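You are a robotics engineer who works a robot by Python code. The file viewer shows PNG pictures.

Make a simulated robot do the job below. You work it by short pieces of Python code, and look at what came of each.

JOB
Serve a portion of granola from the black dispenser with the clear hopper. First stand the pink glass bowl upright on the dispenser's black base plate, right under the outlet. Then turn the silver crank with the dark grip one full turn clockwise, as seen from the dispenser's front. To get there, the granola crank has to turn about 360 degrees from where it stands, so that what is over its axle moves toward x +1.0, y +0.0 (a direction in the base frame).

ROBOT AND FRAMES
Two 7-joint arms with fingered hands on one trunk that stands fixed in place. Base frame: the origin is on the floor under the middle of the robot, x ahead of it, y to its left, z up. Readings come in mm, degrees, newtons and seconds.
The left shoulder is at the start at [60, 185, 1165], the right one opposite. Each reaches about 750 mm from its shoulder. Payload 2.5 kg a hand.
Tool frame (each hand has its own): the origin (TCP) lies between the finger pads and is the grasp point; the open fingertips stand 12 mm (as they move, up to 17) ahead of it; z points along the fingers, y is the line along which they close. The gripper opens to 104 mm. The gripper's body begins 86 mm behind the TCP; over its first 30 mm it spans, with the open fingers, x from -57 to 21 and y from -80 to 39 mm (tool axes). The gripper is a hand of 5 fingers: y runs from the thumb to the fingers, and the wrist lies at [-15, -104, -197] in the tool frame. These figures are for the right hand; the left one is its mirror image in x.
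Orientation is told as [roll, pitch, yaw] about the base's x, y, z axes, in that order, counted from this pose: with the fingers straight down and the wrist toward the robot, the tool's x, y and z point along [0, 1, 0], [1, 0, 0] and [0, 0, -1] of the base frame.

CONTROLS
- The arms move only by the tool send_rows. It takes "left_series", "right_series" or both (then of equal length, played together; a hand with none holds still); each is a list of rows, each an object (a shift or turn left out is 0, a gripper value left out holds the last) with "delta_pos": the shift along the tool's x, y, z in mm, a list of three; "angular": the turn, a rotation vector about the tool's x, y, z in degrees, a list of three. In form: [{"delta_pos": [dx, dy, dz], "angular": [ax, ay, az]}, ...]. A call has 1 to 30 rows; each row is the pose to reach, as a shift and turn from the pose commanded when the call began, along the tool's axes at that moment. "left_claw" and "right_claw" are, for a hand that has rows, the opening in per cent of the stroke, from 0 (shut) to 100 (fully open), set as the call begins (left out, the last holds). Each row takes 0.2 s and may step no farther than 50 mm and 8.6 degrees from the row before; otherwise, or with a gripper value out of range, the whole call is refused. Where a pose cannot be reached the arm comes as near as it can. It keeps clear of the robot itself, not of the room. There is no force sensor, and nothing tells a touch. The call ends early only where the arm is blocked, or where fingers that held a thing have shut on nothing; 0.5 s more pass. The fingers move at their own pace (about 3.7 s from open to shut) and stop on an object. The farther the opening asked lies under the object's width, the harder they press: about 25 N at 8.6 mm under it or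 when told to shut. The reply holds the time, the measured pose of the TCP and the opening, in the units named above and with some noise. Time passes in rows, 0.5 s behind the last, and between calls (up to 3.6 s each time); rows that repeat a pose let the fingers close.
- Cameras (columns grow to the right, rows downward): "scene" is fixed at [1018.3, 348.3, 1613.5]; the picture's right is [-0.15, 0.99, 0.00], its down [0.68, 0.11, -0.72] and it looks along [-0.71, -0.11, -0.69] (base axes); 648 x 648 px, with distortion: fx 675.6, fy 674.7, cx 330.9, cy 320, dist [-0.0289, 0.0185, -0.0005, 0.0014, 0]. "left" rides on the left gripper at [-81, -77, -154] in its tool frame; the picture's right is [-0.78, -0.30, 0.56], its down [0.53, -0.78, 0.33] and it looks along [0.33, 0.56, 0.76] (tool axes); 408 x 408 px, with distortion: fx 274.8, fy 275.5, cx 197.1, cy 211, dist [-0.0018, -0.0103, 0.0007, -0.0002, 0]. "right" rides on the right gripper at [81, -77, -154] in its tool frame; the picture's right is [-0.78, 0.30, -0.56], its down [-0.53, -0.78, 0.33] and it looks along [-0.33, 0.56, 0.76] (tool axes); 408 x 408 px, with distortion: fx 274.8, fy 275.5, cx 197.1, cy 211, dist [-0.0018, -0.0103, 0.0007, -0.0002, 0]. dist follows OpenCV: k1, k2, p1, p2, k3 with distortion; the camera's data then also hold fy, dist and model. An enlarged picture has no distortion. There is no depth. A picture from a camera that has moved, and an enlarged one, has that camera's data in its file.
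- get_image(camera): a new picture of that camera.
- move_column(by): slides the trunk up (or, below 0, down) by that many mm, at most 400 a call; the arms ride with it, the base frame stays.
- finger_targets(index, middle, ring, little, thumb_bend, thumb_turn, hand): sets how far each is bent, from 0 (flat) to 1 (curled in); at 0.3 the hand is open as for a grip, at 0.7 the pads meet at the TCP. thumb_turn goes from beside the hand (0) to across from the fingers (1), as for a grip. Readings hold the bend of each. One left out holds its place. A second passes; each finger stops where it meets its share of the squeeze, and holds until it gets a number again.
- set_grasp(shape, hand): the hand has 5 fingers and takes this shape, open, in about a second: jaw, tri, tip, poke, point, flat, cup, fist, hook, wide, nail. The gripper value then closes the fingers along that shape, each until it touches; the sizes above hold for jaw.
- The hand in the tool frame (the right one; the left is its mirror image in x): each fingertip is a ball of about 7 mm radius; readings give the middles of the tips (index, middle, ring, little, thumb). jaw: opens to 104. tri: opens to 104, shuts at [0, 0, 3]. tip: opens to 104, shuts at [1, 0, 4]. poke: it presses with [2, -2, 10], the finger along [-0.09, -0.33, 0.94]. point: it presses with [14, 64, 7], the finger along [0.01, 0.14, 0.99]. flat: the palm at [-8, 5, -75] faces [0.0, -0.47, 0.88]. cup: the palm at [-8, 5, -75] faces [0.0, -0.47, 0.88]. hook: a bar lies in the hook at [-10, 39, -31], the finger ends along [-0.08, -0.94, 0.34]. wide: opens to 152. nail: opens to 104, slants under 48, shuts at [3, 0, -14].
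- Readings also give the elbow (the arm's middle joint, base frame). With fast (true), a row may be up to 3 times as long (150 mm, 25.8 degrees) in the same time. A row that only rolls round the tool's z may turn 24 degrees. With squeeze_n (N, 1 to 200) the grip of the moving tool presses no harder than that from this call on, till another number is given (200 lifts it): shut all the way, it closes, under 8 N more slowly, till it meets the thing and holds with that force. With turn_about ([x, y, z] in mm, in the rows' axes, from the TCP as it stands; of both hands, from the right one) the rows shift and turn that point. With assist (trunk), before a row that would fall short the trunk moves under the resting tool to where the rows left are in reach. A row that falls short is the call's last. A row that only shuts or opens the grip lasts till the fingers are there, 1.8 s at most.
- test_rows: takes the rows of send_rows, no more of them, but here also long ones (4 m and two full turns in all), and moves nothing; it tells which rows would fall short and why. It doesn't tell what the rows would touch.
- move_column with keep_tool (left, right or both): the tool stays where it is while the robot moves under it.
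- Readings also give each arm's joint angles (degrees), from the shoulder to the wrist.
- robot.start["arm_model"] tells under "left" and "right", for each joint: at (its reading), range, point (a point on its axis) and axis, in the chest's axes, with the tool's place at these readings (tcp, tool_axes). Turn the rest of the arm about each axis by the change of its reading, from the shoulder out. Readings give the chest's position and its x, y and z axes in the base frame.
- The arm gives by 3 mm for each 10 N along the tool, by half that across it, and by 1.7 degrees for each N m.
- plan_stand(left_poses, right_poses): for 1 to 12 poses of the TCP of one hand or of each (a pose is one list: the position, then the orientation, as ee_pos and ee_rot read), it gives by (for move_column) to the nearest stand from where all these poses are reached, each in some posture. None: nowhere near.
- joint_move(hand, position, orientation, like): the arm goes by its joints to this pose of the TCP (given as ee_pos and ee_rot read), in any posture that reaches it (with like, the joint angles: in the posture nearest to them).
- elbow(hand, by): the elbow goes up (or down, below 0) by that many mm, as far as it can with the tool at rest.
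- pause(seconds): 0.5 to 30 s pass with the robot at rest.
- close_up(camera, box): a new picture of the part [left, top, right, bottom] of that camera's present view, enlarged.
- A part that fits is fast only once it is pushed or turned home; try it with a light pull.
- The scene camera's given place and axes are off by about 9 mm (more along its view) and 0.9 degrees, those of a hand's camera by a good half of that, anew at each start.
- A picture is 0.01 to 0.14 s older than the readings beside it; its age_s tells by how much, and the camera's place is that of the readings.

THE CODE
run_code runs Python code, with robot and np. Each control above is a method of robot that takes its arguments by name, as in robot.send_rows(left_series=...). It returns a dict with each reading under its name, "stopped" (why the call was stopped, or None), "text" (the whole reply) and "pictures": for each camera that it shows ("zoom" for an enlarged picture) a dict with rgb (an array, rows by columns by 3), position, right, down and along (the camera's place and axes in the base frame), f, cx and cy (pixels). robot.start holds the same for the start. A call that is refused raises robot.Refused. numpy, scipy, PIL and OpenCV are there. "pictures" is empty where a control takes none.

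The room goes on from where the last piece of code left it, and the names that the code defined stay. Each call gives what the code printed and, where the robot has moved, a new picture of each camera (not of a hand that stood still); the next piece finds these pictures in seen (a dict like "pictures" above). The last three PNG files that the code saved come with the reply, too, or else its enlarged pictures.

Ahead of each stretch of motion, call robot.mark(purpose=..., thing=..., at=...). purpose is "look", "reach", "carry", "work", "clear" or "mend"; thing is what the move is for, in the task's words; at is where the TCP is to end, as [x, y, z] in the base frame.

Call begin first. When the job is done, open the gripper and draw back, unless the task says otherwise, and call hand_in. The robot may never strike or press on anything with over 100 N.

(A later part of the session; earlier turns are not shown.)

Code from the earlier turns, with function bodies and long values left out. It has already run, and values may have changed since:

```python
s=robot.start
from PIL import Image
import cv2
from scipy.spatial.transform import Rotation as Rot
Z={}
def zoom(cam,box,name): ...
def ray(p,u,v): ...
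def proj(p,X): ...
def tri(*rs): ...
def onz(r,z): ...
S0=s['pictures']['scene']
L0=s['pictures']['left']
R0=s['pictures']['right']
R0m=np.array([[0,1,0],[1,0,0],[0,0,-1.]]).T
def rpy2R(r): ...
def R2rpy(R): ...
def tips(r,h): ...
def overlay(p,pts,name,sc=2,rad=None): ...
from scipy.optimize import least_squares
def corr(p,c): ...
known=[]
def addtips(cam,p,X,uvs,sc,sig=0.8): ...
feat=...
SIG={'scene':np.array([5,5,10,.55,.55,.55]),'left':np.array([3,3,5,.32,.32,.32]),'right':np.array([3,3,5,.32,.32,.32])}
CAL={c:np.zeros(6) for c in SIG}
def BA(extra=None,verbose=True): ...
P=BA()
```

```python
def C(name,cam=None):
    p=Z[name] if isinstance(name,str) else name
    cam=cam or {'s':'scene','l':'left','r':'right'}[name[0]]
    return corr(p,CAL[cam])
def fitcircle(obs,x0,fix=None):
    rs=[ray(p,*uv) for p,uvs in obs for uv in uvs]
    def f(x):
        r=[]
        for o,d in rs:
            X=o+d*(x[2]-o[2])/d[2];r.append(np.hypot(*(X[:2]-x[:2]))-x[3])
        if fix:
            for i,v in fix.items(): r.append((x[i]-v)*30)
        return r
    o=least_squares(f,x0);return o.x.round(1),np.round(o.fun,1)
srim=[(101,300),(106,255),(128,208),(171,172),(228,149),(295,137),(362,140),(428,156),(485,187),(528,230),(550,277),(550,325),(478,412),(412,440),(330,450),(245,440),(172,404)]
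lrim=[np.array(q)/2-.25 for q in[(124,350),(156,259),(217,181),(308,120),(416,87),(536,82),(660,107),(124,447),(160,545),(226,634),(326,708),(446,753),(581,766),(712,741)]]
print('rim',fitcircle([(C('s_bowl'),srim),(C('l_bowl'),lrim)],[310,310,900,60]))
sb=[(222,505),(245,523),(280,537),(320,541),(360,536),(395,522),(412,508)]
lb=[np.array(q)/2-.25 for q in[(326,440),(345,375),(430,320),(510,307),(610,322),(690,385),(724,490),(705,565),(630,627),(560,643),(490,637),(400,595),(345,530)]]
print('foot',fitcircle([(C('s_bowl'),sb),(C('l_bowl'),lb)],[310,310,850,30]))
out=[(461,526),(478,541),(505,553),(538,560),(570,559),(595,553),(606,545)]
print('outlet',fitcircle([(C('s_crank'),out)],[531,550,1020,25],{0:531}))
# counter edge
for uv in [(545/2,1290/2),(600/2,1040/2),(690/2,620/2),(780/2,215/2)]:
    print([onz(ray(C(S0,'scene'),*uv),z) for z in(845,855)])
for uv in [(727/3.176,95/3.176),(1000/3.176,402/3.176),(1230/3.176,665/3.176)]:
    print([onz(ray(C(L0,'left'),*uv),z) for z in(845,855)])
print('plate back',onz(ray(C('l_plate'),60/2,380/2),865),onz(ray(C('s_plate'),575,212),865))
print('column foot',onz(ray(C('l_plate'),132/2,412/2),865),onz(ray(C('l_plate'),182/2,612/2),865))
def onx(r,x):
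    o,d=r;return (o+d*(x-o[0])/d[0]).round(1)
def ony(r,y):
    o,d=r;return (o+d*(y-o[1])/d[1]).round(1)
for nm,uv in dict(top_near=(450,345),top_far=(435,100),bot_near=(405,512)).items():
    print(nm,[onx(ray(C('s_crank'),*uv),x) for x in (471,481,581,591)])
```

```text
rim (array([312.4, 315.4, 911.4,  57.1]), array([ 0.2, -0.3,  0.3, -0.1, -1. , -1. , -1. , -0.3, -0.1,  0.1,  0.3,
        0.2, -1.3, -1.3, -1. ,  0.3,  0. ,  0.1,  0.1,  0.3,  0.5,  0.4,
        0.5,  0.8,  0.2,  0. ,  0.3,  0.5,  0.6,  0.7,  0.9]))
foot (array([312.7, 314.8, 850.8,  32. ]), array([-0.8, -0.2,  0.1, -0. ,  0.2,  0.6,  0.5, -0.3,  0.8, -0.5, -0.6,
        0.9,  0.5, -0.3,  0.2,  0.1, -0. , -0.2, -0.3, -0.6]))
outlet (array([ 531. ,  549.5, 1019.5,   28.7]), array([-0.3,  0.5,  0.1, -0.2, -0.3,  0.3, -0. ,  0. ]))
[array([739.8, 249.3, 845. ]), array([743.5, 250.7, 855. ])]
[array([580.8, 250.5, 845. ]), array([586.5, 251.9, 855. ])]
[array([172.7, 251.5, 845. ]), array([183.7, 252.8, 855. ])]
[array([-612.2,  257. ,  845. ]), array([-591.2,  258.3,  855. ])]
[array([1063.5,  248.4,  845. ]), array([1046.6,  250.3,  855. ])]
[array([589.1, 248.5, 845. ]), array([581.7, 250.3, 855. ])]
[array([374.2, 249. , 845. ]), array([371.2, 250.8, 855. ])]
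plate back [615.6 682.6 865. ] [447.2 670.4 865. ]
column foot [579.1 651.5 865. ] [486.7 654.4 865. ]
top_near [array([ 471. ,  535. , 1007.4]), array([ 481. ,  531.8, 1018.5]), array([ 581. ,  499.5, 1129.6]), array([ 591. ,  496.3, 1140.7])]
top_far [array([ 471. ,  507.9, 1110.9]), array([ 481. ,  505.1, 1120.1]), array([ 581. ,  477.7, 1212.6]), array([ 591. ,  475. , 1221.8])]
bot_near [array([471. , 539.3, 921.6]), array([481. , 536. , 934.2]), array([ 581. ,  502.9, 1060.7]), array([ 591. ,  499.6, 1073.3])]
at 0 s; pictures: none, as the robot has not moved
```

```python
BC=np.array([312.5,315.2])
# profile from silhouette: each silhouette ray bounds r(z)
sil=[(112,365),(132,420),(166,465),(211,497),(222,505),(531,385),(503,440),(462,485),(415,505)]
for z in range(850,915,5):
    print(z,round(min(np.hypot(*(onz(ray(C('s_bowl'),*uv),z)[:2]-BC)) for uv in sil),1),end='; ')
print()
for nm,uv,z in [('board',(870,443),860),('board',(990,452),860),('jam',(1065,505),860),('butter',(1078,580),860),('butter',(1087,665),860)]:
    print(nm,onz(ray(C(S0,'scene'),uv[0]/2,uv[1]/2),z))
for uv in [(400,1055),(490,1100),(525,1290),(265,1130)]:
    print('basket',onz(ray(C(L0,'left'),uv[0]/3.176,uv[1]/3.176),910))
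print('warmer',onz(ray(C('l_crank'),266,263),855))
def Rside(psi,tilt):
    a,t=np.radians([psi,tilt]);f=np.array([np.cos(a),np.sin(a),0]);l=np.array([-np.sin(a),np.cos(a),0])
    z=f*np.cos(t)+np.array([0,0,-np.sin(t)]);return np.stack([np.cross(l,z),l,z],1)
def rel(p0,R0_,poses):
    return [{'delta_pos':(R0_.T@(np.array(p)-p0)).tolist(),'angular':np.degrees(Rot.from_matrix(R0_.T@R).as_rotvec()).tolist()} for p,R in poses]
pc=np.array(s['left_ee_pos']);Rc=rpy2R(s['left_ee_rot'])
for psi in(-70,-55,-40,-20):
    Rg=Rside(psi,32);pg=np.array([*BC,899]);Rp=Rside(-20,32)
    poses=[(pg-Rg[:,2]*100,Rg),(pg,Rg),(pg+[0,0,45],Rg),([531,550,935],Rp),([531,550,913],Rp)]
    print(psi,R2rpy(Rg).round(0),robot.test_rows(left_series=rel(pc,Rc,poses))['text'])
```

```text
850 31.1; 855 34.3; 860 37.1; 865 40.1; 870 43.5; 875 47.0; 880 50.7; 885 53.1; 890 54.2; 895 55.2; 900 56.3; 905 57.6; 910 59.3; 
board [-97.1 392.1 860. ]
board [-101.3  509.   860. ]
jam [-26.2 576.6 860. ]
butter [ 82.4 581.2 860. ]
butter [190.8 581.2 860. ]
basket [386.4 775.4 910. ]
basket [335.3 709.9 910. ]
basket [239.6 712.7 910. ]
basket [387.2 912.8 910. ]
warmer [681.2 562.  855. ]
-70 [-58.  -0.  20.] every row is in reach
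left fingertips at the last pose, as now bent (base frame): [[555.0, 602.0, 918.0], [548.0, 606.0, 903.0], [537.0, 611.0, 891.0], [513.0, 616.0, 888.0], [511.0, 493.0, 913.0]]
-55 [-58.   0.  35.] every row is in reach
left fingertips at the last pose, as now bent (base frame): [[555.0, 602.0, 918.0], [548.0, 606.0, 903.0], [537.0, 611.0, 891.0], [513.0, 616.0, 888.0], [511.0, 493.0, 913.0]]
-40 [-58.   0.  50.] left hand would fall short: row 1, 4 (row 1: joint 2 at its end (1 is at the shoulder); short by 82.0 mm and 25.0 degrees; another posture of the arm reaches the last pose; with assist the robot looks for a place from which the rows are in reach)
left fingertips at the last pose, as now bent (base frame): [[555.0, 602.0, 918.0], [548.0, 606.0, 903.0], [537.0, 611.0, 891.0], [513.0, 616.0, 888.0], [511.0, 493.0, 913.0]]
-20 [-58.   0.  70.] left hand would fall short: row 1, 2, 3, 4, 5 (row 1: joint 2, 4 at its end (1 is at the shoulder); short by 115.0 mm and 39.0 degrees; another posture of the arm reaches the last pose; with assist the robot looks for a place from which the rows are in reach)
left fingertips at the last pose, as now bent (base frame): [[555.0, 602.0, 918.0], [548.0, 606.0, 903.0], [537.0, 611.0, 891.0], [513.0, 616.0, 888.0], [511.0, 493.0, 913.0]]
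at 0 s; pictures: scene
```

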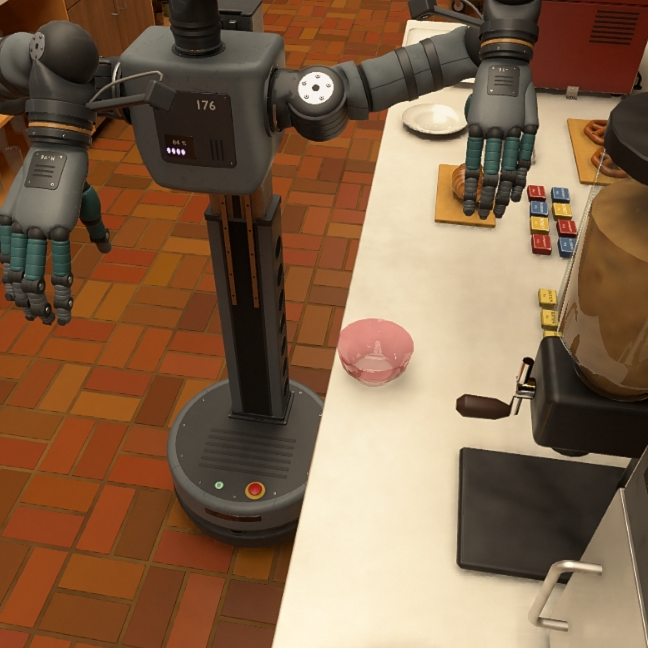

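```python
AM=s['arm_model']['left']
at=np.array(AM['at']);RG=np.array(AM['range']);PT=np.array(AM['point']);AX=np.array(AM['axis']);AX/=np.linalg.norm(AX,axis=1)[:,None]
CH=np.array(s['chest position']);CA=np.array(s['chest axes']).T
def fk(q,dz=0):
    R=np.eye(3);t=np.zeros(3);pts=[];axs=[]
    for i in range(7):
        pts.append(R@PT[i]+t);axs.append(R@AX[i])
        Ri=Rot.from_rotvec(AX[i]*np.radians(q[i]-at[i])).as_matrix()
        t=t+R@(PT[i]-Ri@PT[i]);R=R@Ri
    c=CH+[0,0,dz]
    return c+CA@(R@AM['tcp']+t),CA@R@np.array(AM['tool_axes']).T,c+np.array(pts)@CA.T,np.array(axs)@CA.T
def ik(q,p,R,dz=0):
    q=np.array(q,float)
    for _ in range(40):
        pp,RR,pts,axs=fk(q,dz)
        e=np.r_[(p-pp)/300,Rot.from_matrix(R@RR.T).as_rotvec()]
        if np.linalg.norm(e)<1e-4:break
        J=np.vstack([np.cross(axs,pp-pts).T/300,axs.T])
        m=np.minimum(q-RG[:,0],RG[:,1]-q);W=np.diag(np.clip(m/30,0.03,1))
        q=np.clip(q+np.degrees(W@J.T@np.linalg.solve(J@W@J.T+1e-4*np.eye(6),e)),RG[:,0],RG[:,1])
    return q,np.linalg.norm(e)
def interp(a,b,n):
    rv=Rot.from_matrix(a[1].T@b[1]).as_rotvec()
    return [(np.array(a[0])+(np.array(b[0])-a[0])*k/n,a[1]@Rot.from_rotvec(rv*k/n).as_matrix()) for k in range(1,n+1)]
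def sim(q,start,poses,dz=0,n=10):
    a=start
    for b in poses:
        for p,R in interp(a,b,n): q,e=ik(q,p,R,dz)
        a=b;_,_,pts,_=fk(q,dz)
        print(np.round(b[0]),'q',q.round(0),'e%.3f'%e,'elb',pts[3].round(0),'wr',pts[5].round(0),'cam',(b[0]+b[1]@[-81,-77,-154]).round(0))
    return q
def Rcr(roll,yaw=0,tilt=0):
    r=np.radians(roll);z=np.array([0,1.,0]);y=np.array([np.cos(r),0,np.sin(r)])
    return Rot.from_euler('z',yaw,degrees=True).as_matrix()@Rot.from_euler('x',-tilt,degrees=True).as_matrix()@np.stack([np.cross(y,z),y,z],1)
def crankp(a,y=447,c=(531,1089),r=38):
    a=np.radians(a);return np.array([c[0]-r*np.sin(a),y,c[1]-r*np.cos(a)])
np.set_printoptions(suppress=True,linewidth=200)
Rg=Rside(-62,30);pg=np.array([*BC,899]);Rp=Rside(-20,30);pp=np.array([531,550,913.])
poses=[(pg-Rg[:,2]*60+[0,0,50],Rg),(pg,Rg),(pg+[0,0,45],Rg),(pp+[0,0,20],Rp),(pp,Rp),(pp-Rp[:,2]*100,Rp)]
q1=sim(at,(pc,Rc),poses)
for roll in(45,0,-45,-90):
    print('roll',roll);Rk=Rcr(roll)
    ps=[(crankp(0,380),Rk)]+[(crankp(a),Rk) for a in(0,90,180,270,360)]
    sim(q1,poses[-1],ps)
    print(robot.test_rows(left_series=rel(pc,Rc,poses+ps))['text'].split('\n')[0])
```

```text
[288. 361. 979.] q [ 102.  138. -115.  118.  139.  -38.   -6.] e0.000 elb [-122.  380. 1118.] wr [ 112.  469. 1065.] cam [ 177.  407. 1126.]
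[312. 315. 899.] q [ 114.  134. -140.  117.  134.  -24.  -14.] e0.000 elb [ -99.  387. 1079.] wr [137. 424. 985.] cam [ 201.  361. 1046.]
[312. 315. 944.] q [ 105.  133. -128.  123.  134.  -24.   -6.] e0.000 elb [-105.  393. 1109.] wr [ 137.  424. 1030.] cam [ 201.  361. 1091.]
[531. 550. 933.] q [ 106.   77. -147.   72.  136.   15.   48.] e0.000 elb [ 132.  446. 1169.] wr [ 328.  513. 1019.] cam [ 417.  509. 1080.]
[531. 550. 913.] q [ 100.   74. -147.   69.  129.   19.   59.] e0.000 elb [ 145.  442. 1163.] wr [328. 513. 999.] cam [ 417.  509. 1060.]
[450. 580. 963.] q [  93.  100. -118.   83.  164.    3.    1.] e0.000 elb [  31.  454. 1154.] wr [ 246.  542. 1049.] cam [ 336.  539. 1110.]
roll 45
[ 531.  380. 1051.] q [ -66.  145.   47.   94.  164.  115. -113.] e0.812 elb [ 275.  328. 1246.] wr [ 445.  177. 1130.] cam [534. 226. 939.]
[ 531.  447. 1051.] q [ -66.  137.   42.   90.  164.  115. -105.] e0.752 elb [ 255.  359. 1236.] wr [ 450.  247. 1115.] cam [534. 293. 939.]
[ 493.  447. 1089.] q [ -66.  131.   42.  100.  164.  115. -110.] e0.471 elb [ 238.  379. 1228.] wr [ 416.  248. 1100.] cam [496. 293. 977.]
[ 531.  447. 1127.] q [ -66.  133.   48.   92.  164.  113. -115.] e0.487 elb [ 244.  371. 1233.] wr [ 446.  248. 1135.] cam [ 534.  293. 1015.]
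[ 569.  447. 1089.] q [ -66.  139.   47.   82.  164.  112. -110.] e0.765 elb [ 261.  350. 1240.] wr [ 477.  246. 1150.] cam [572. 293. 977.]
[ 531.  447. 1051.] q [ -66.  137.   42.   90.  164.  115. -105.] e0.752 elb [ 255.  359. 1236.] wr [ 450.  247. 1115.] cam [534. 293. 939.]
left hand would fall short: row 7, 8, 9, 10, 11, 12 (row 7: joint 2, 5 at its end (1 is at the shoulder); short by 172.0 mm and 103.0 degrees; another posture of the arm reaches the last pose; with assist the robot looks for a place from which the rows are in reach)
roll 0
[ 531.  380. 1051.] q [ -66.  133.   61.  111.  164.  115. -154.] e0.979 elb [ 243.  372. 1236.] wr [ 390.  174. 1170.] cam [454. 226. 970.]
[ 531.  447. 1051.] q [ -66.  125.   54.  105.  164.  102. -152.] e0.816 elb [ 219.  396. 1224.] wr [ 406.  239. 1146.] cam [454. 293. 970.]
[ 493.  447. 1089.] q [ -66.  118.   58.  115.  164.  104. -160.] e0.656 elb [ 194.  415. 1214.] wr [ 372.  241. 1153.] cam [ 416.  293. 1008.]
[ 531.  447. 1127.] q [ -66.  121.   67.  107.  164.  101. -167.] e0.755 elb [ 206.  406. 1222.] wr [ 397.  238. 1201.] cam [ 454.  293. 1046.]
[ 569.  447. 1089.] q [ -66.  128.   63.   98.  164.   98. -160.] e0.887 elb [ 227.  387. 1230.] wr [ 430.  236. 1193.] cam [ 492.  293. 1008.]
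[ 531.  447. 1051.] q [ -66.  125.   54.  105.  164.  102. -152.] e0.816 elb [ 219.  396. 1224.] wr [ 406.  239. 1146.] cam [454. 293. 970.]
left hand would fall short: row 7, 8, 9, 10, 11, 12 (row 7: joint 2, 5 at its end (1 is at the shoulder); short by 153.0 mm and 104.0 degrees; another posture of the arm reaches the last pose; with assist the robot looks for a place from which the rows are in reach)
roll -45
[ 531.  380. 1051.] q [ 54.  29. -38.  87. 164. 106. 120.] e0.000 elb [ 266.  304. 1035.] wr [ 468.  183. 1135.] cam [ 419.  226. 1048.]
[ 531.  447. 1051.] q [ 50.  33. -28.  85. 164.  97. 114.] e0.000 elb [ 247.  326. 1030.] wr [ 468.  250. 1135.] cam [ 419.  293. 1048.]
[ 493.  447. 1089.] q [ 48.  36. -22.  98. 164. 105. 107.] e0.000 elb [ 238.  336. 1028.] wr [ 430.  250. 1173.] cam [ 381.  293. 1086.]
[ 531.  447. 1127.] q [ 60.  32. -26.  84. 164. 102. 105.] e0.000 elb [ 271.  319. 1063.] wr [ 468.  250. 1211.] cam [ 419.  293. 1124.]
[ 569.  447. 1089.] q [ 62.  29. -30.  71. 164.  93. 112.] e0.000 elb [ 281.  305. 1065.] wr [ 506.  250. 1173.] cam [ 457.  293. 1086.]
[ 531.  447. 1051.] q [ 50.  33. -28.  85. 164.  97. 114.] e0.000 elb [ 247.  325. 1030.] wr [ 468.  250. 1135.] cam [ 419.  293. 1048.]
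every row is in reach
roll -90
[ 531.  380. 1051.] q [ 66.  12. -26.  54. 153. 115.  79.] e0.000 elb [ 309.  232. 1072.] wr [ 546.  183. 1155.] cam [ 450.  226. 1128.]
[ 531.  447. 1051.] q [ 66.  20. -26.  51. 157. 108.  76.] e0.000 elb [ 303.  267. 1079.] wr [ 546.  250. 1155.] cam [ 450.  293. 1128.]
[ 493.  447. 1089.] q [ 60.  17. -11.  70. 142. 115.  61.] e0.000 elb [ 294.  262. 1054.] wr [ 508.  250. 1193.] cam [ 412.  293. 1166.]
[ 531.  447. 1127.] q [ 75.  17. -20.  49. 149. 110.  67.] e0.000 elb [ 317.  256. 1118.] wr [ 546.  250. 1231.] cam [ 450.  293. 1204.]
[ 569.  447. 1089.] q [ 90.   8. -23.   6. 150.  89.  82.] e0.020 elb [ 328.  216. 1185.] wr [ 581.  250. 1193.] cam [ 488.  293. 1166.]
[ 531.  447. 1051.] q [-66. 147.  42.  54.  78. -89. -66.] e0.259 elb [ 279.  321. 1247.] wr [ 530.  301. 1201.] cam [ 450.  293. 1128.]
every row is in reach
at 0 s; pictures: scene
```

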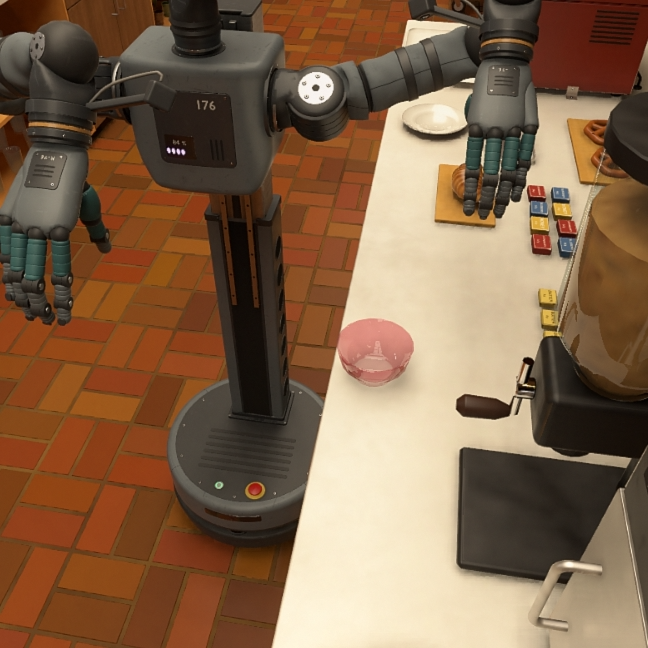

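```python
from scipy.interpolate import PchipInterpolator
from scipy.spatial.transform import Slerp
CMD=[pc.copy(),Rc.copy()]
def path(way,start=None,vmax=35,wmax=7,minrows=3):
    W=[start or tuple(CMD)]+list(way)
    Pp=np.array([w[0] for w in W],float);Rs=Rot.from_matrix([w[1] for w in W])
    d=[max(np.linalg.norm(Pp[i+1]-Pp[i])/vmax,np.degrees((Rs[i].inv()*Rs[i+1]).magnitude())/wmax,1e-3) for i in range(len(W)-1)]
    T=np.r_[0,np.cumsum(d)];fp=PchipInterpolator(T,Pp);fr=Slerp(T,Rs)
    n=max(minrows,int(np.ceil(T[-1]+2)))
    w=np.array([min(1,(k+.8)/2.5,(n-k-.3)/2.8) for k in range(n)]);ts=np.minimum(np.cumsum(w)/w.sum()*T[-1],T[-1])
    return [(fp(t),fr(t).as_matrix()) for t in ts]
def show(r):
    for k in('stopped','time','left_ee_pos','left_ee_rot','left_opening','left_bend','left_fingertips','left_joint angles','left_elbow','chest position'):print(k,r.get(k))
def go(poses,**kw):
    global last
    r=robot.send_rows(left_series=rel(CMD[0],CMD[1],poses),**kw);last=r
    CMD[0],CMD[1]=np.array(poses[-1][0],float),poses[-1][1]
    show(r);print('cmd',CMD[0].round(1),R2rpy(CMD[1]).round(1))
    if r['stopped'] or np.linalg.norm(CMD[0]-r['left_ee_pos'])>6: print(r['text'])
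    return r
def test(poses): return robot.test_rows(left_series=rel(CMD[0],CMD[1],poses))['text']
Rg=Rside(-62,30);pg=np.array([*BC,899.])
pre=pg-Rg[:,2]*50+[0,0,55]
ps=path([(pre,Rg)]);t=test(ps);print(len(ps),t)
if t.startswith('every'):
    robot.mark(purpose='reach',thing='pink glass bowl',at=pg.tolist())
    show(robot.set_grasp(shape='wide',hand='left'))
    r=go(ps)
```

```text
12 every row is in reach
left fingertips at the last pose, as now bent (base frame): [[345.0, 375.0, 984.0], [342.0, 382.0, 968.0], [337.0, 393.0, 956.0], [324.0, 413.0, 952.0], [240.0, 323.0, 979.0]]
stopped None
time 0.9
left_ee_pos [297.6, 419.9, 1192.3]
left_ee_rot [-0.1, 0.1, 0.0]
left_opening 150.0
left_bend [0.15, 0.17, 0.16, 0.04, 0.0, 1.0]
left_fingertips [[-5.9, 80.5, -12.6], [10.9, 81.7, -11.6], [28.6, 79.0, -13.5], [44.8, 74.4, -34.5], [0.0, -82.4, -14.4]]
left_joint angles [55.0, 115.3, -18.0, 102.6, 113.8, -86.5, 4.0]
left_elbow [-18.7, 432.0, 1244.8]
chest position [3.0, 2.5, 1165.3]
stopped None
time 4.4
left_ee_pos [290.1, 354.1, 980.5]
left_ee_rot [-59.9, -0.1, 28.2]
left_opening 151.7
left_bend [0.14, 0.16, 0.13, 0.0, 0.0, 1.0]
left_fingertips [[-5.9, 81.5, -14.9], [11.3, 82.6, -12.7], [27.3, 84.2, -16.5], [45.6, 76.1, -35.5], [-0.2, -83.6, -14.2]]
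left_joint angles [100.6, 138.5, -114.9, 120.7, 138.6, -35.7, -5.1]
left_elbow [-125.1, 376.5, 1121.8]
chest position [3.1, 3.0, 1164.2]
cmd [292.2 353.4 979. ] [-60.   0.  28.]
at 4 s; pictures: scene, left
```

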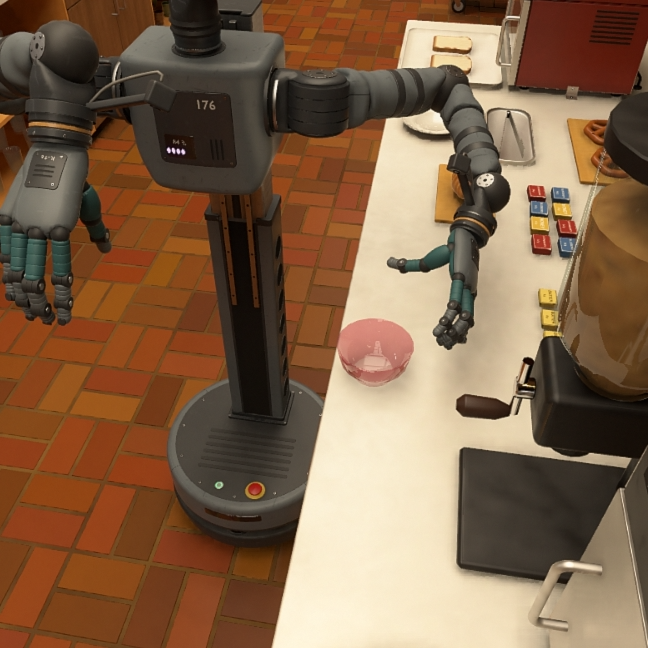

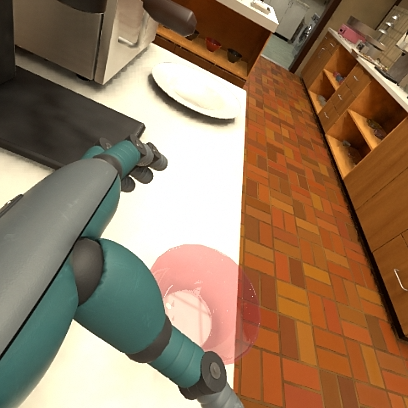

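```python
def circ(c,r,n=36): return [np.array([c[0]+r*np.cos(a),c[1]+r*np.sin(a),c[2]]) for a in np.linspace(0,2*np.pi,n,endpoint=False)]
r1=last
zoom('left',[110,228,290,408],'l_b2');zoom('left',[0,0,220,220],'l_p2');zoom('scene',[330,225,500,395],'s_h2')
overlay(C('l_b2'),circ([*BC,911.4],57.1)+circ([*BC,851],32),'l_b2',sc=2)
overlay(C('l_p2'),[P[k] for k in('pl_near','pl_far','gtip','groot','handle')]+list(tips(r1,'left')),'l_p2',sc=2.5)
overlay(C('s_h2'),tips(r1,'left'),'s_h2',sc=1.5,rad=7)
```

```text
l_b2 {'position': array([ 177.7,  396.8, 1127.6]), 'right': array([ 0.1495, -0.9079,  0.3914]), 'down': array([-0.6749, -0.3831, -0.6307]), 'along': array([ 0.7226, -0.1698, -0.6702]), 'f': 620.2, 'cx': 197.2, 'cy': -37.8, 'age_s': 0.033, 'rgb': (408, 408, 3)}
l_p2 {'position': array([ 177.7,  396.8, 1127.6]), 'right': array([ 0.1495, -0.9079,  0.3914]), 'down': array([-0.6749, -0.3831, -0.6307]), 'along': array([ 0.7226, -0.1698, -0.6702]), 'f': 502.1, 'cx': 365.8, 'cy': 391.3, 'age_s': 0.033, 'rgb': (408, 408, 3)}
s_h2 {'position': array([1018.3,  348.3, 1613.5]), 'right': array([-0.1542,  0.988 ,  0.    ]), 'down': array([ 0.6847,  0.1068, -0.721 ]), 'along': array([-0.7124, -0.1111, -0.693 ]), 'f': 2568.7, 'cx': 3.9, 'cy': 361.9, 'age_s': 0.029, 'rgb': (648, 648, 3)}
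at 4 s; pictures: l_b2.png, l_p2.png, s_h2.png
```

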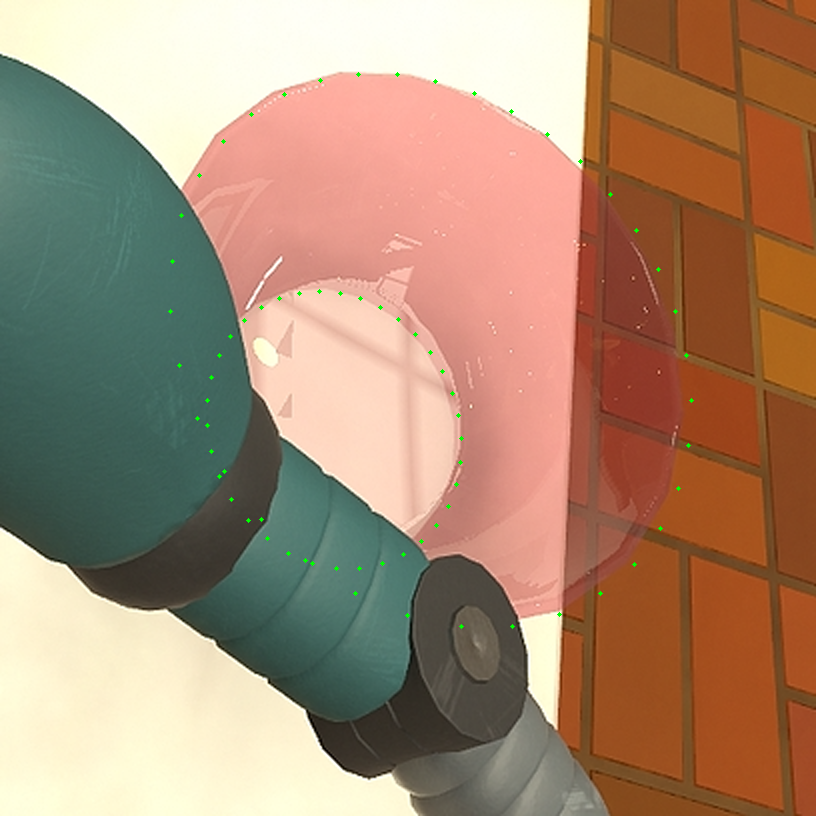

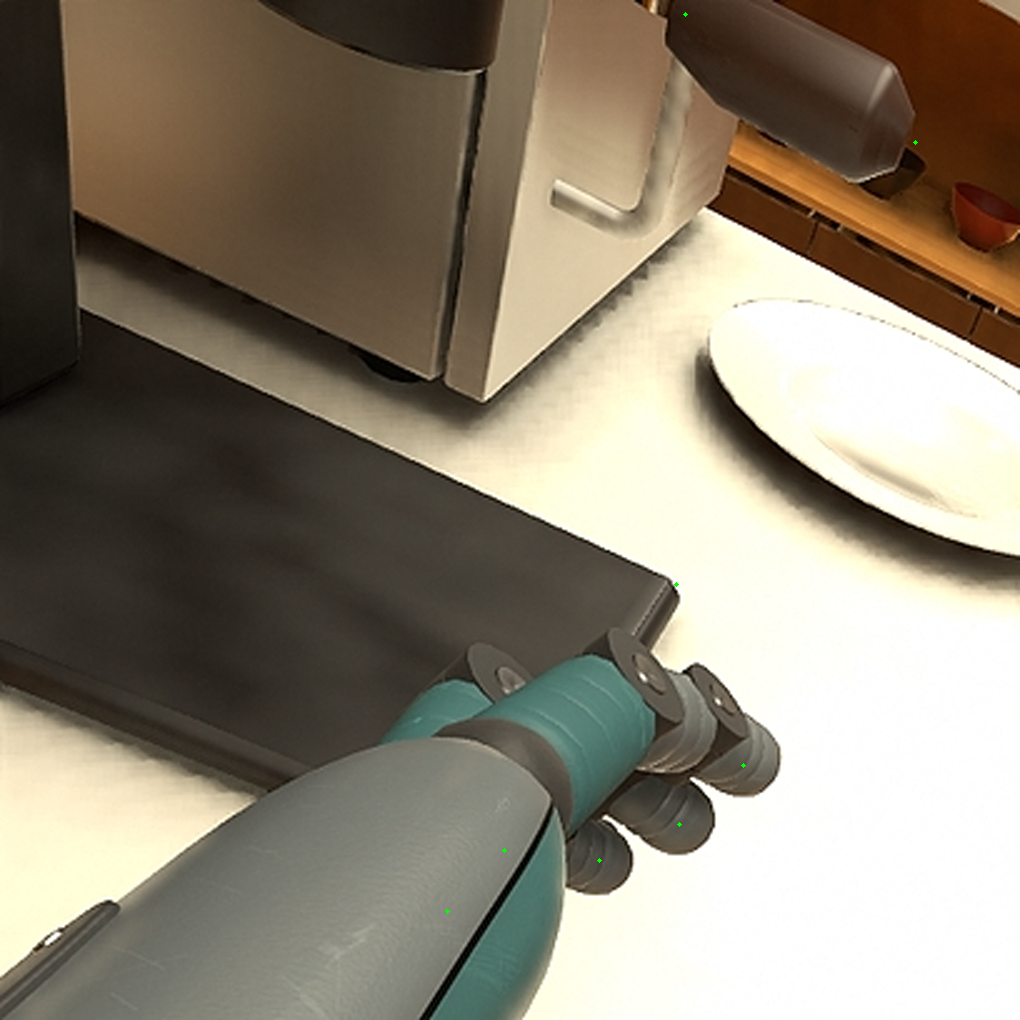

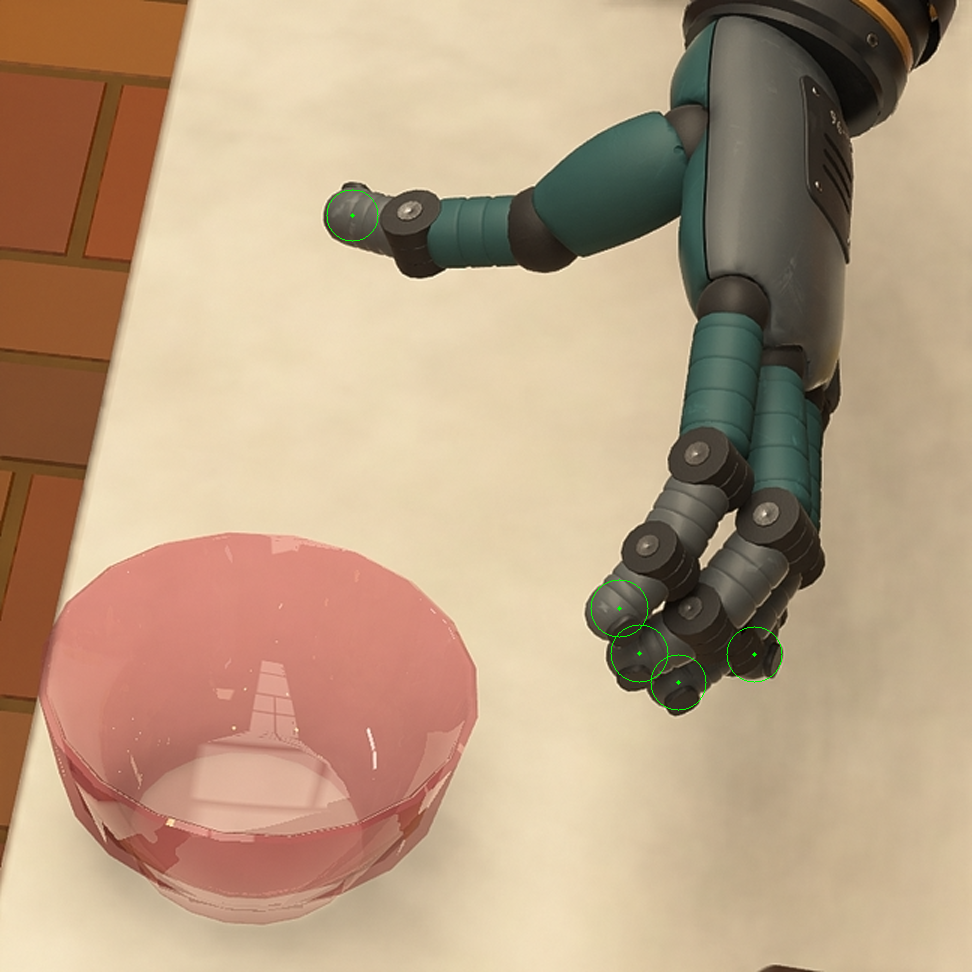

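```python
def intool(r,p,uv,x=0):
    o,d=ray(p,*uv);R=rpy2R(r['left_ee_rot']);o=R.T@(o-r['left_ee_pos']);d=R.T@d
    return (o+d*(x-o[0])/d[0]).round(1)
for nm,uv,x in [('thumb tip',(352,215),0),('thumb ip',(415,233),0),('thumb mcp',(545,232),0),('thenar',(615,185),0),('cmc',(685,130),0),('idx mcp',(732,308),-12),('idx pip',(708,468),-10),('idx dip',(658,560),-8),('idx tip',(617,608),-6),('palm',(680,240),-5)]:
    print(nm,intool(r1,C('s_h2'),np.array(uv)/1.5-.5,x))
addtips('scene',Z['s_h2'],tips(r1,'left'),[(616,609),None,None,None,(352,215)],1.5)
addtips('left',Z['l_p2'],tips(r1,'left'),[(745,760),(679,819),(598,859),None,None],2.5)
feat['pl_far'].append(('left',Z['l_p2'],(666/2.5-.5,578/2.5-.5)))
feat['gtip'].append(('left',Z['l_p2'],(903/2.5-.5,140/2.5-.5)))
P=BA()
lrim2=[np.array(q)/2-.5 for q in[(215,134),(273,92),(342,72),(414,74),(486,96),(551,136),(607,193),(650,259),(675,333),(682,410),(667,484),(630,547),(570,604),(182,190)]]
print('rim',fitcircle([(C('s_bowl'),srim),(C('l_bowl'),lrim),(C('l_b2'),lrim2)],[310,310,900,60]))
out2=[np.array(q)/2.5-.5 for q in[(262,3),(300,28),(350,50),(410,67),(460,71),(490,67)]]
print('outlet',fitcircle([(C('s_crank'),out),(C('l_p2'),out2)],[531,550,1020,25]))
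```

```text
thumb tip [ -0.  -83.9 -14.1]
thumb ip [  0.  -65.1 -25.2]
thumb mcp [  0.  -39.  -52.7]
thenar [  0.  -38.8 -74.1]
cmc [  0.  -41.  -96.6]
idx mcp [-12.   28.4 -77.8]
idx pip [-10.   64.2 -50.8]
idx dip [ -8.   77.4 -28.8]
idx tip [ -6.   81.  -14.5]
palm [ -5.   -5.9 -78.3]
cost 15.217264703821291 48 1.839410234352617
scene [  5.48  -2.14 -15.47   0.76   0.27  -0.37]
left [-1.85 -2.47  6.03 -0.34  0.3   0.21]
right [ 0.21 -0.63 -0.91  0.11  0.01  0.04]
pl_near [445.4 456.9 863.1] [1.2 1.1 1.4]
pl_far [614.2 456.9 863.4] [1.2 0.9 1.2]
gtip [ 529.7  423.1 1049.3] [1.1 0.7 0.8]
groot [ 529.8  480.8 1050. ] [1.2 0.9 1. ]
hub [ 530.2  479.1 1088. ] [1.2 0.9 1.1]
stub [ 529.5  484.4 1129.1] [1.2 0.9 1.1]
handle [ 709.1  552.8 1058.3] [1.3 1.1 1.5]
corner [1075.9  250.1  834.1] [17.   2.4 10.8]
rim (array([312. , 316.5, 910.9,  57.1]), array([ 1. ,  0.5,  1. ,  0.5, -0.6, -0.9, -1. , -0.5, -0.5, -0.4, -0.2, -0.4, -1.7, -1.5, -0.9,  0.6,  0.6, -0.4, -0.5, -0.5, -0.3, -0.3, -0.1,  0.4, -0.1, -0.1,  0.5,  0.9,  1.1,  1.4,  1.6,  1. ,
        0.6,  0.4,  0.5,  0.8,  0.8,  0.4,  0.4, -0.3, -0.8, -1.3, -1.6, -0.4,  0.4]))
outlet (array([ 530. ,  550.5, 1018.7,   28.8]), array([-0.2,  0.6,  0.2, -0.2, -0.3,  0.2, -0.2, -0.7,  0.9,  0.8, -0.4, -1.4,  0.8]))
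at 4 s; pictures: none, as the robot has not moved
```

```python
for nm,uv,x in [('thumb tip',(785,917),0.8),('ip pin',(743,833),-8.5),('mcp',(518,775),0),('idx pip pin',(474,88),-17),('idx dip pin',(552,118),-14),('idx tip',(568,160),-5.7)]:
    print(nm,intool(s,C('l_lh'),np.array(uv)/2.5-.5,x))
def tooltri(r,*rs):
    X,e=tri(*rs);return (rpy2R(r['left_ee_rot']).T@(X-r['left_ee_pos'])).round(1),e
print('wide ip pin',tooltri(r1,ray(C('s_h2'),410/1.5-.5,211/1.5-.5),ray(C('l_b2'),476/2-.5,643/2-.5)))
print('wide pip pin',tooltri(r1,ray(C('s_h2'),697/1.5-.5,453/1.5-.5),ray(C('l_p2'),648/2.5-.5,672/2.5-.5)))
print('wide dip pin',tooltri(r1,ray(C('s_h2'),647/1.5-.5,545/1.5-.5),ray(C('l_p2'),722/2.5-.5,703/2.5-.5)))
```

```text
thumb tip [  0.8 -59.3   1.2]
ip pin [ -8.5 -52.4 -19.2]
mcp [  0.  -43.  -43.8]
idx pip pin [-17.   40.3 -40.1]
idx dip pin [-14.   51.  -14.7]
idx tip [-5.7 57.3  2.8]
wide ip pin (array([ -7.7, -63.8, -27.9]), [0.9, 0.9])
wide pip pin (array([-16.9,  65. , -51.4]), [0.8, 0.8])
wide dip pin (array([-14.2,  77.5, -29.5]), [0.7, 0.7])
at 4 s; pictures: none, as the robot has not moved
```

```python
zoom('right',[135,150,355,370],'r_rh')
overlay(C('r_rh'),tips(s,'right'),'r_rh',sc=2.5,rad=7)
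```

```text
r_rh {'position': array([ 447.7,   92.8, 1320.8]), 'right': array([ 0.297 , -0.775 ,  0.5578]), 'down': array([-0.7775, -0.5353, -0.3298]), 'along': array([ 0.5543, -0.3357, -0.7617]), 'f': 507.4, 'cx': 114.7, 'cy': 113.1, 'age_s': 0.028, 'rgb': (408, 408, 3)}
at 4 s; pictures: r_rh.png
```

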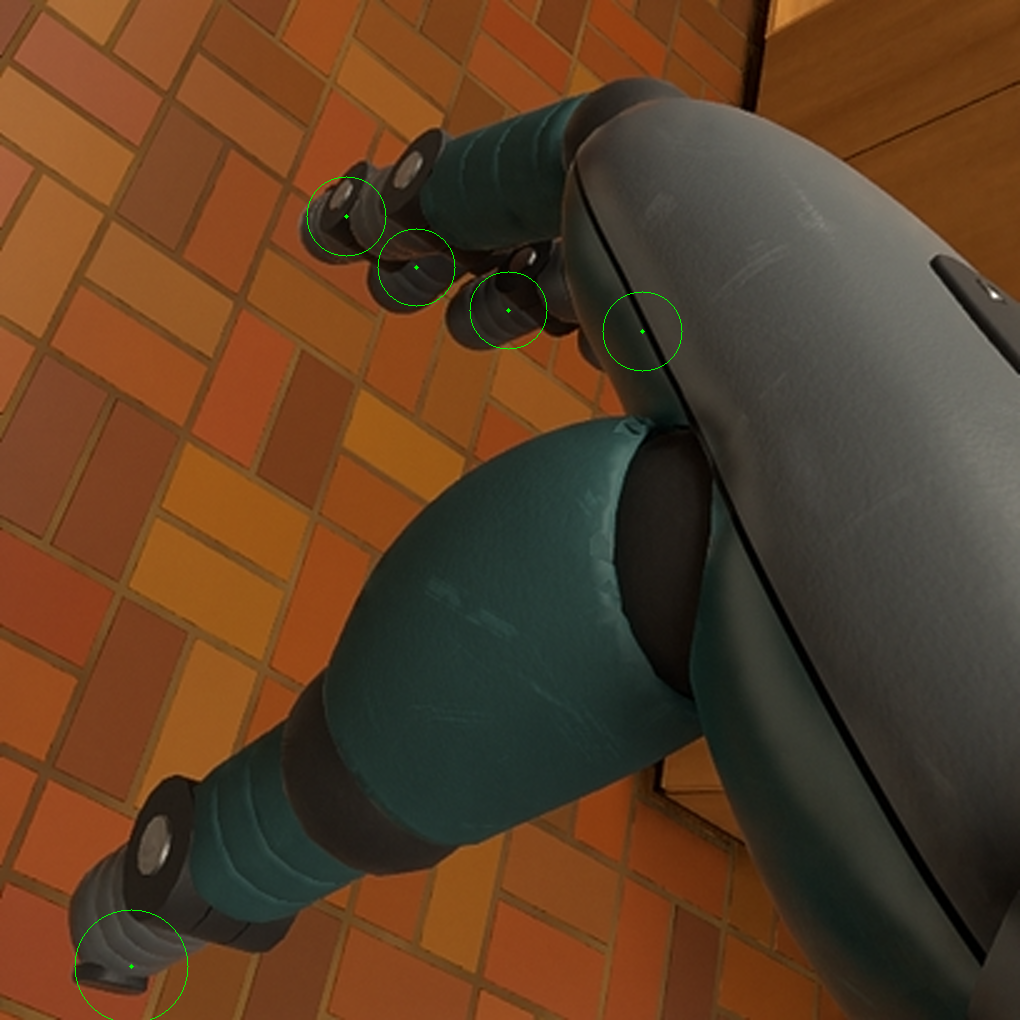

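```python
addtips('right',Z['r_rh'],tips(s,'right'),[(341,223),(408,272),(485,310),None,(124,925)],2.5,sig=1.5)
P=BA(verbose=False);print(CAL)
Rr=rpy2R(s['right_ee_rot'])
for nm,a,b in [('ip',(869,172),(154,845)),('pip',(570,525),(408,170)),('dip',(573,717),(343,195))]:
    X,e=tri(ray(C('s_rh'),*(np.array(a)/1.5-.5)),ray(C('r_rh'),*(np.array(b)/2.5-.5)))
    print(nm,(Rr.T@(X-s['right_ee_pos'])).round(1),e)
```

```text
{'scene': array([  5.60616632,  -2.25818718, -15.54317737,   0.74668818,   0.26463148,  -0.37332394]), 'left': array([-1.72792191, -2.37802389,  6.02059086, -0.31328542,  0.27108972,  0.18928781]), 'right': array([ 1.50304092, -1.08405537, -8.1259595 , -0.03585702,  0.05928662, -0.12746753])}
ip [ 11.  -52.5 -18.8] [0.0, 0.0]
pip [ 15.5  41.9 -34.2] [0.3, 0.3]
dip [ 13.4  51.1 -10.6] [0.1, 0.1]
at 4 s; pictures: none, as the robot has not moved
```

```python
BC=np.array([312.2,316.3]);RIMZ=911
def Rrim(psi,tilt=30,rho=9):
    a=np.radians(psi);return Rot.from_rotvec(-np.radians(rho)*np.array([np.cos(a),np.sin(a),0])).as_matrix()@Rside(psi,tilt)
def prim(c,psi,z,rad=53.8,fw=-2.5):
    a=np.radians(psi);return np.array([c[0],c[1],z])+rad*np.array([-np.sin(a),np.cos(a),0])+fw*np.array([np.cos(a),np.sin(a),0])
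thumb=[((0.5,-8.5,3),7),((0,-15,-18),9.5),((0,-20,-35),9.5),((0,-23,-44),9.5),((0,-25.5,-52),11),((0,-29,-62),14),((0,-33,-74),17)]
def wallclear(X):
    r=np.hypot(*(X[:2]-BC));zs=np.linspace(880,RIMZ,60);rs=57.1-(RIMZ-zs)*0.155
    return min(np.hypot(rs-o-r,zs-X[2]).min() for o in(0,1.5,3))
for d in(12,14,16):
    R=Rrim(-50);p=prim(BC,-50,RIMZ-d)
    print(d,[round(wallclear(p+R@np.array(x))-r,1) for x,r in thumb],[(p+R@np.array(x))[2].round(1) for x in[(-6,7,4),(0,-8,3),(11,7,4),(27,8,0),(42,10,-12),(43,30,-15)]])
PS=-50
Rg=Rrim(PS);pg=prim(BC,PS,RIMZ-14)
OUT=np.array([530,550.5]);Rp=Rrim(20);pp=prim(OUT,20,RIMZ)
poses=[(pg+[0,0,40],Rg),(pg,Rg),(pg+[0,0,35],Rg),(pp+[0,0,20],Rp),(pp,Rp),(pp-Rp[:,2]*110+[0,0,20],Rp)]
q1=sim(np.array(last['left_joint angles']),tuple(CMD),poses)
print(test(poses))
for roll in(90,45,0,-45,-70):
    print('roll',roll);Rk=Rcr(roll)
    ps=[(crankp(0,380),Rk)]+[(crankp(a),Rk) for a in(0,90,180,270,360)]
    sim(q1,poses[-1],ps[:1]+ps[2:5])
    print(test(poses+ps).split('\n')[0])
```

```text
12 [np.float64(-0.0), np.float64(0.1), np.float64(0.2), np.float64(3.9), np.float64(6.7), np.float64(10.1), np.float64(16.2)] [np.float64(901.1), np.float64(898.8), np.float64(886.5), np.float64(874.7), np.float64(867.4), np.float64(864.9)]
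14 [np.float64(-0.3), np.float64(-0.2), np.float64(-1.5), np.float64(1.9), np.float64(4.7), np.float64(8.2), np.float64(14.4)] [np.float64(899.1), np.float64(896.8), np.float64(884.5), np.float64(872.7), np.float64(865.4), np.float64(862.9)]
16 [np.float64(-0.6), np.float64(-0.5), np.float64(-3.0), np.float64(-0.1), np.float64(2.7), np.float64(6.3), np.float64(12.6)] [np.float64(897.1), np.float64(894.8), np.float64(882.5), np.float64(870.7), np.float64(863.4), np.float64(860.9)]
[352. 353. 937.] q [  91.  120. -121.  120.  134.   -9.   14.] e0.000 elb [ -61.  427. 1152.] wr [ 168.  432. 1038.] cam [ 251.  390. 1094.]
[352. 353. 897.] q [ 106.  121. -137.  115.  135.   -9.    6.] e0.000 elb [ -58.  424. 1118.] wr [168. 432. 998.] cam [ 251.  390. 1054.]
[352. 353. 932.] q [  93.  120. -123.  119.  134.   -9.   13.] e0.000 elb [ -60.  427. 1148.] wr [ 168.  432. 1033.] cam [ 251.  390. 1089.]
[509. 600. 931.] q [-66. 147. -40.  81. 164.  26. 119.] e0.248 elb [ 266.  343. 1241.] wr [ 311.  509. 1051.] cam [ 440.  519. 1088.]
[509. 600. 911.] q [-66. 147. -37.  79. 164.  27. 112.] e0.239 elb [ 267.  342. 1240.] wr [ 328.  503. 1051.] cam [ 440.  519. 1068.]
[417. 576. 985.] q [-51. 147. -43. 111. 164.  41. 105.] e0.352 elb [ 240.  343. 1291.] wr [ 233.  443. 1055.] cam [ 348.  494. 1143.]
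left hand would fall short: row 4, 5, 6 (row 4: joint 2, 5 at its end (1 is at the shoulder); short by 83.0 mm and 21.0 degrees; another posture of the arm reaches the last pose; with assist the robot looks for a place from which the rows are in reach)
left fingertips at the last pose, as now bent (base frame): [[378.0, 649.0, 987.0], [372.0, 646.0, 971.0], [361.0, 641.0, 958.0], [340.0, 624.0, 953.0], [431.0, 494.0, 1007.0]]
roll 90
[ 531.  380. 1051.] q [ 55.  17. -62.  41. 112. 114. -89.] e0.000 elb [ 281.  249. 1023.] wr [516. 183. 947.] cam [612. 226. 974.]
[ 493.  447. 1089.] q [ 52.  37. -61.  67. 115. 114. -98.] e0.000 elb [ 242.  335. 1033.] wr [478. 250. 985.] cam [ 574.  293. 1012.]
[ 531.  447. 1127.] q [ 64.  34. -70.  56. 123. 111. -95.] e0.000 elb [ 274.  319. 1067.] wr [ 516.  250. 1023.] cam [ 612.  293. 1050.]
[ 569.  447. 1089.] q [ 70.   6. -75.   2. 131.  96. -69.] e0.012 elb [ 316.  196. 1078.] wr [552. 235. 989.] cam [ 650.  293. 1012.]
left hand would fall short: row 4, 5, 6, 7, 8, 9, 10, 11, 12 (row 4: joint 2, 5 at its end (1 is at the shoulder); short by 83.0 mm and 21.0 degrees; another posture of the arm reaches the last pose; with assist the robot looks for a place from which the rows are in reach)
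roll 45
[ 531.  380. 1051.] q [  67.   39.  -93.   81.  145.  113. -130.] e0.000 elb [ 265.  339. 1078.] wr [447. 183. 988.] cam [534. 226. 939.]
[ 493.  447. 1089.] q [  72.   56.  -96.   96.  147.  111. -129.] e0.000 elb [ 219.  398. 1113.] wr [ 409.  250. 1026.] cam [496. 293. 977.]
[ 531.  447. 1127.] q [  79.   52.  -95.   88.  150.  104. -132.] e0.000 elb [ 239.  385. 1128.] wr [ 447.  250. 1064.] cam [ 534.  293. 1015.]
[ 569.  447. 1089.] q [  75.   42.  -96.   71.  151.   99. -125.] e0.000 elb [ 265.  352. 1109.] wr [ 485.  250. 1026.] cam [572. 293. 977.]
left hand would fall short: row 4, 5, 6, 7, 8, 9, 10, 11, 12 (row 4: joint 2, 5 at its end (1 is at the shoulder); short by 83.0 mm and 21.0 degrees; another posture of the arm reaches the last pose; with assist the robot looks for a place from which the rows are in reach)
roll 0
[ 531.  380. 1051.] q [  69.   46.  -82.   96.  164.  103. -172.] e0.065 elb [ 249.  365. 1096.] wr [ 426.  183. 1066.] cam [454. 226. 970.]
[ 493.  447. 1089.] q [  70.   63.  -79.  109.  164.   98. -172.] e0.158 elb [ 194.  416. 1121.] wr [ 387.  250. 1104.] cam [ 416.  293. 1008.]
[ 531.  447. 1127.] q [  79.   58.  -81.  100.  164.   94. -172.] e0.275 elb [ 218.  403. 1139.] wr [ 422.  249. 1142.] cam [ 454.  293. 1046.]
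[ 569.  447. 1089.] q [  74.   50.  -79.   85.  164.   87. -172.] e0.155 elb [ 243.  379. 1117.] wr [ 463.  250. 1104.] cam [ 492.  293. 1008.]
left hand would fall short: row 4, 5, 6, 7, 8, 9, 10, 11, 12 (row 4: joint 2, 5 at its end (1 is at the shoulder); short by 83.0 mm and 21.0 degrees; another posture of the arm reaches the last pose; with assist the robot looks for a place from which the rows are in reach)
roll -45
[ 531.  380. 1051.] q [-66. 128.  84. 126. 164. 115. 159.] e1.610 elb [ 228.  384. 1238.] wr [ 317.  145. 1252.] cam [ 419.  226. 1048.]
[ 493.  447. 1089.] q [-66. 114.  81. 126. 164. 115. 158.] e1.388 elb [ 179.  423. 1215.] wr [ 322.  213. 1242.] cam [ 381.  293. 1086.]
[ 531.  447. 1127.] q [-66. 119.  92. 118. 164. 115. 150.] e1.480 elb [ 194.  412. 1225.] wr [ 335.  211. 1296.] cam [ 419.  293. 1124.]
[ 569.  447. 1089.] q [-66. 122.  87. 110. 164. 115. 158.] e1.561 elb [ 207.  402. 1230.] wr [ 369.  212. 1286.] cam [ 457.  293. 1086.]
left hand would fall short: row 4, 5, 6, 7, 8, 9, 10, 11, 12 (row 4: joint 2, 5 at its end (1 is at the shoulder); short by 83.0 mm and 21.0 degrees; another posture of the arm reaches the last pose; with assist the robot looks for a place from which the rows are in reach)
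roll -70
[ 531.  380. 1051.] q [ 59.  18. -29.  71. 157. 112.  94.] e0.000 elb [ 291.  259. 1045.] wr [ 509.  183. 1154.] cam [ 429.  226. 1096.]
[ 493.  447. 1089.] q [ 55.  27. -20.  84. 158. 114.  82.] e0.000 elb [ 270.  303. 1043.] wr [ 471.  250. 1192.] cam [ 391.  293. 1134.]
[ 531.  447. 1127.] q [ 68.  24. -24.  67. 159. 109.  83.] e0.000 elb [ 299.  287. 1090.] wr [ 509.  250. 1230.] cam [ 429.  293. 1172.]
[ 569.  447. 1089.] q [ 71.  20. -27.  50. 159.  98.  90.] e0.000 elb [ 309.  267. 1100.] wr [ 547.  250. 1192.] cam [ 467.  293. 1134.]
left hand would fall short: row 4, 5, 6, 7, 8, 11, 12 (row 4: joint 2, 5 at its end (1 is at the shoulder); short by 83.0 mm and 21.0 degrees; another posture of the arm reaches the last pose; with assist the robot looks for a place from which the rows are in reach)
at 4 s; pictures: scene
```

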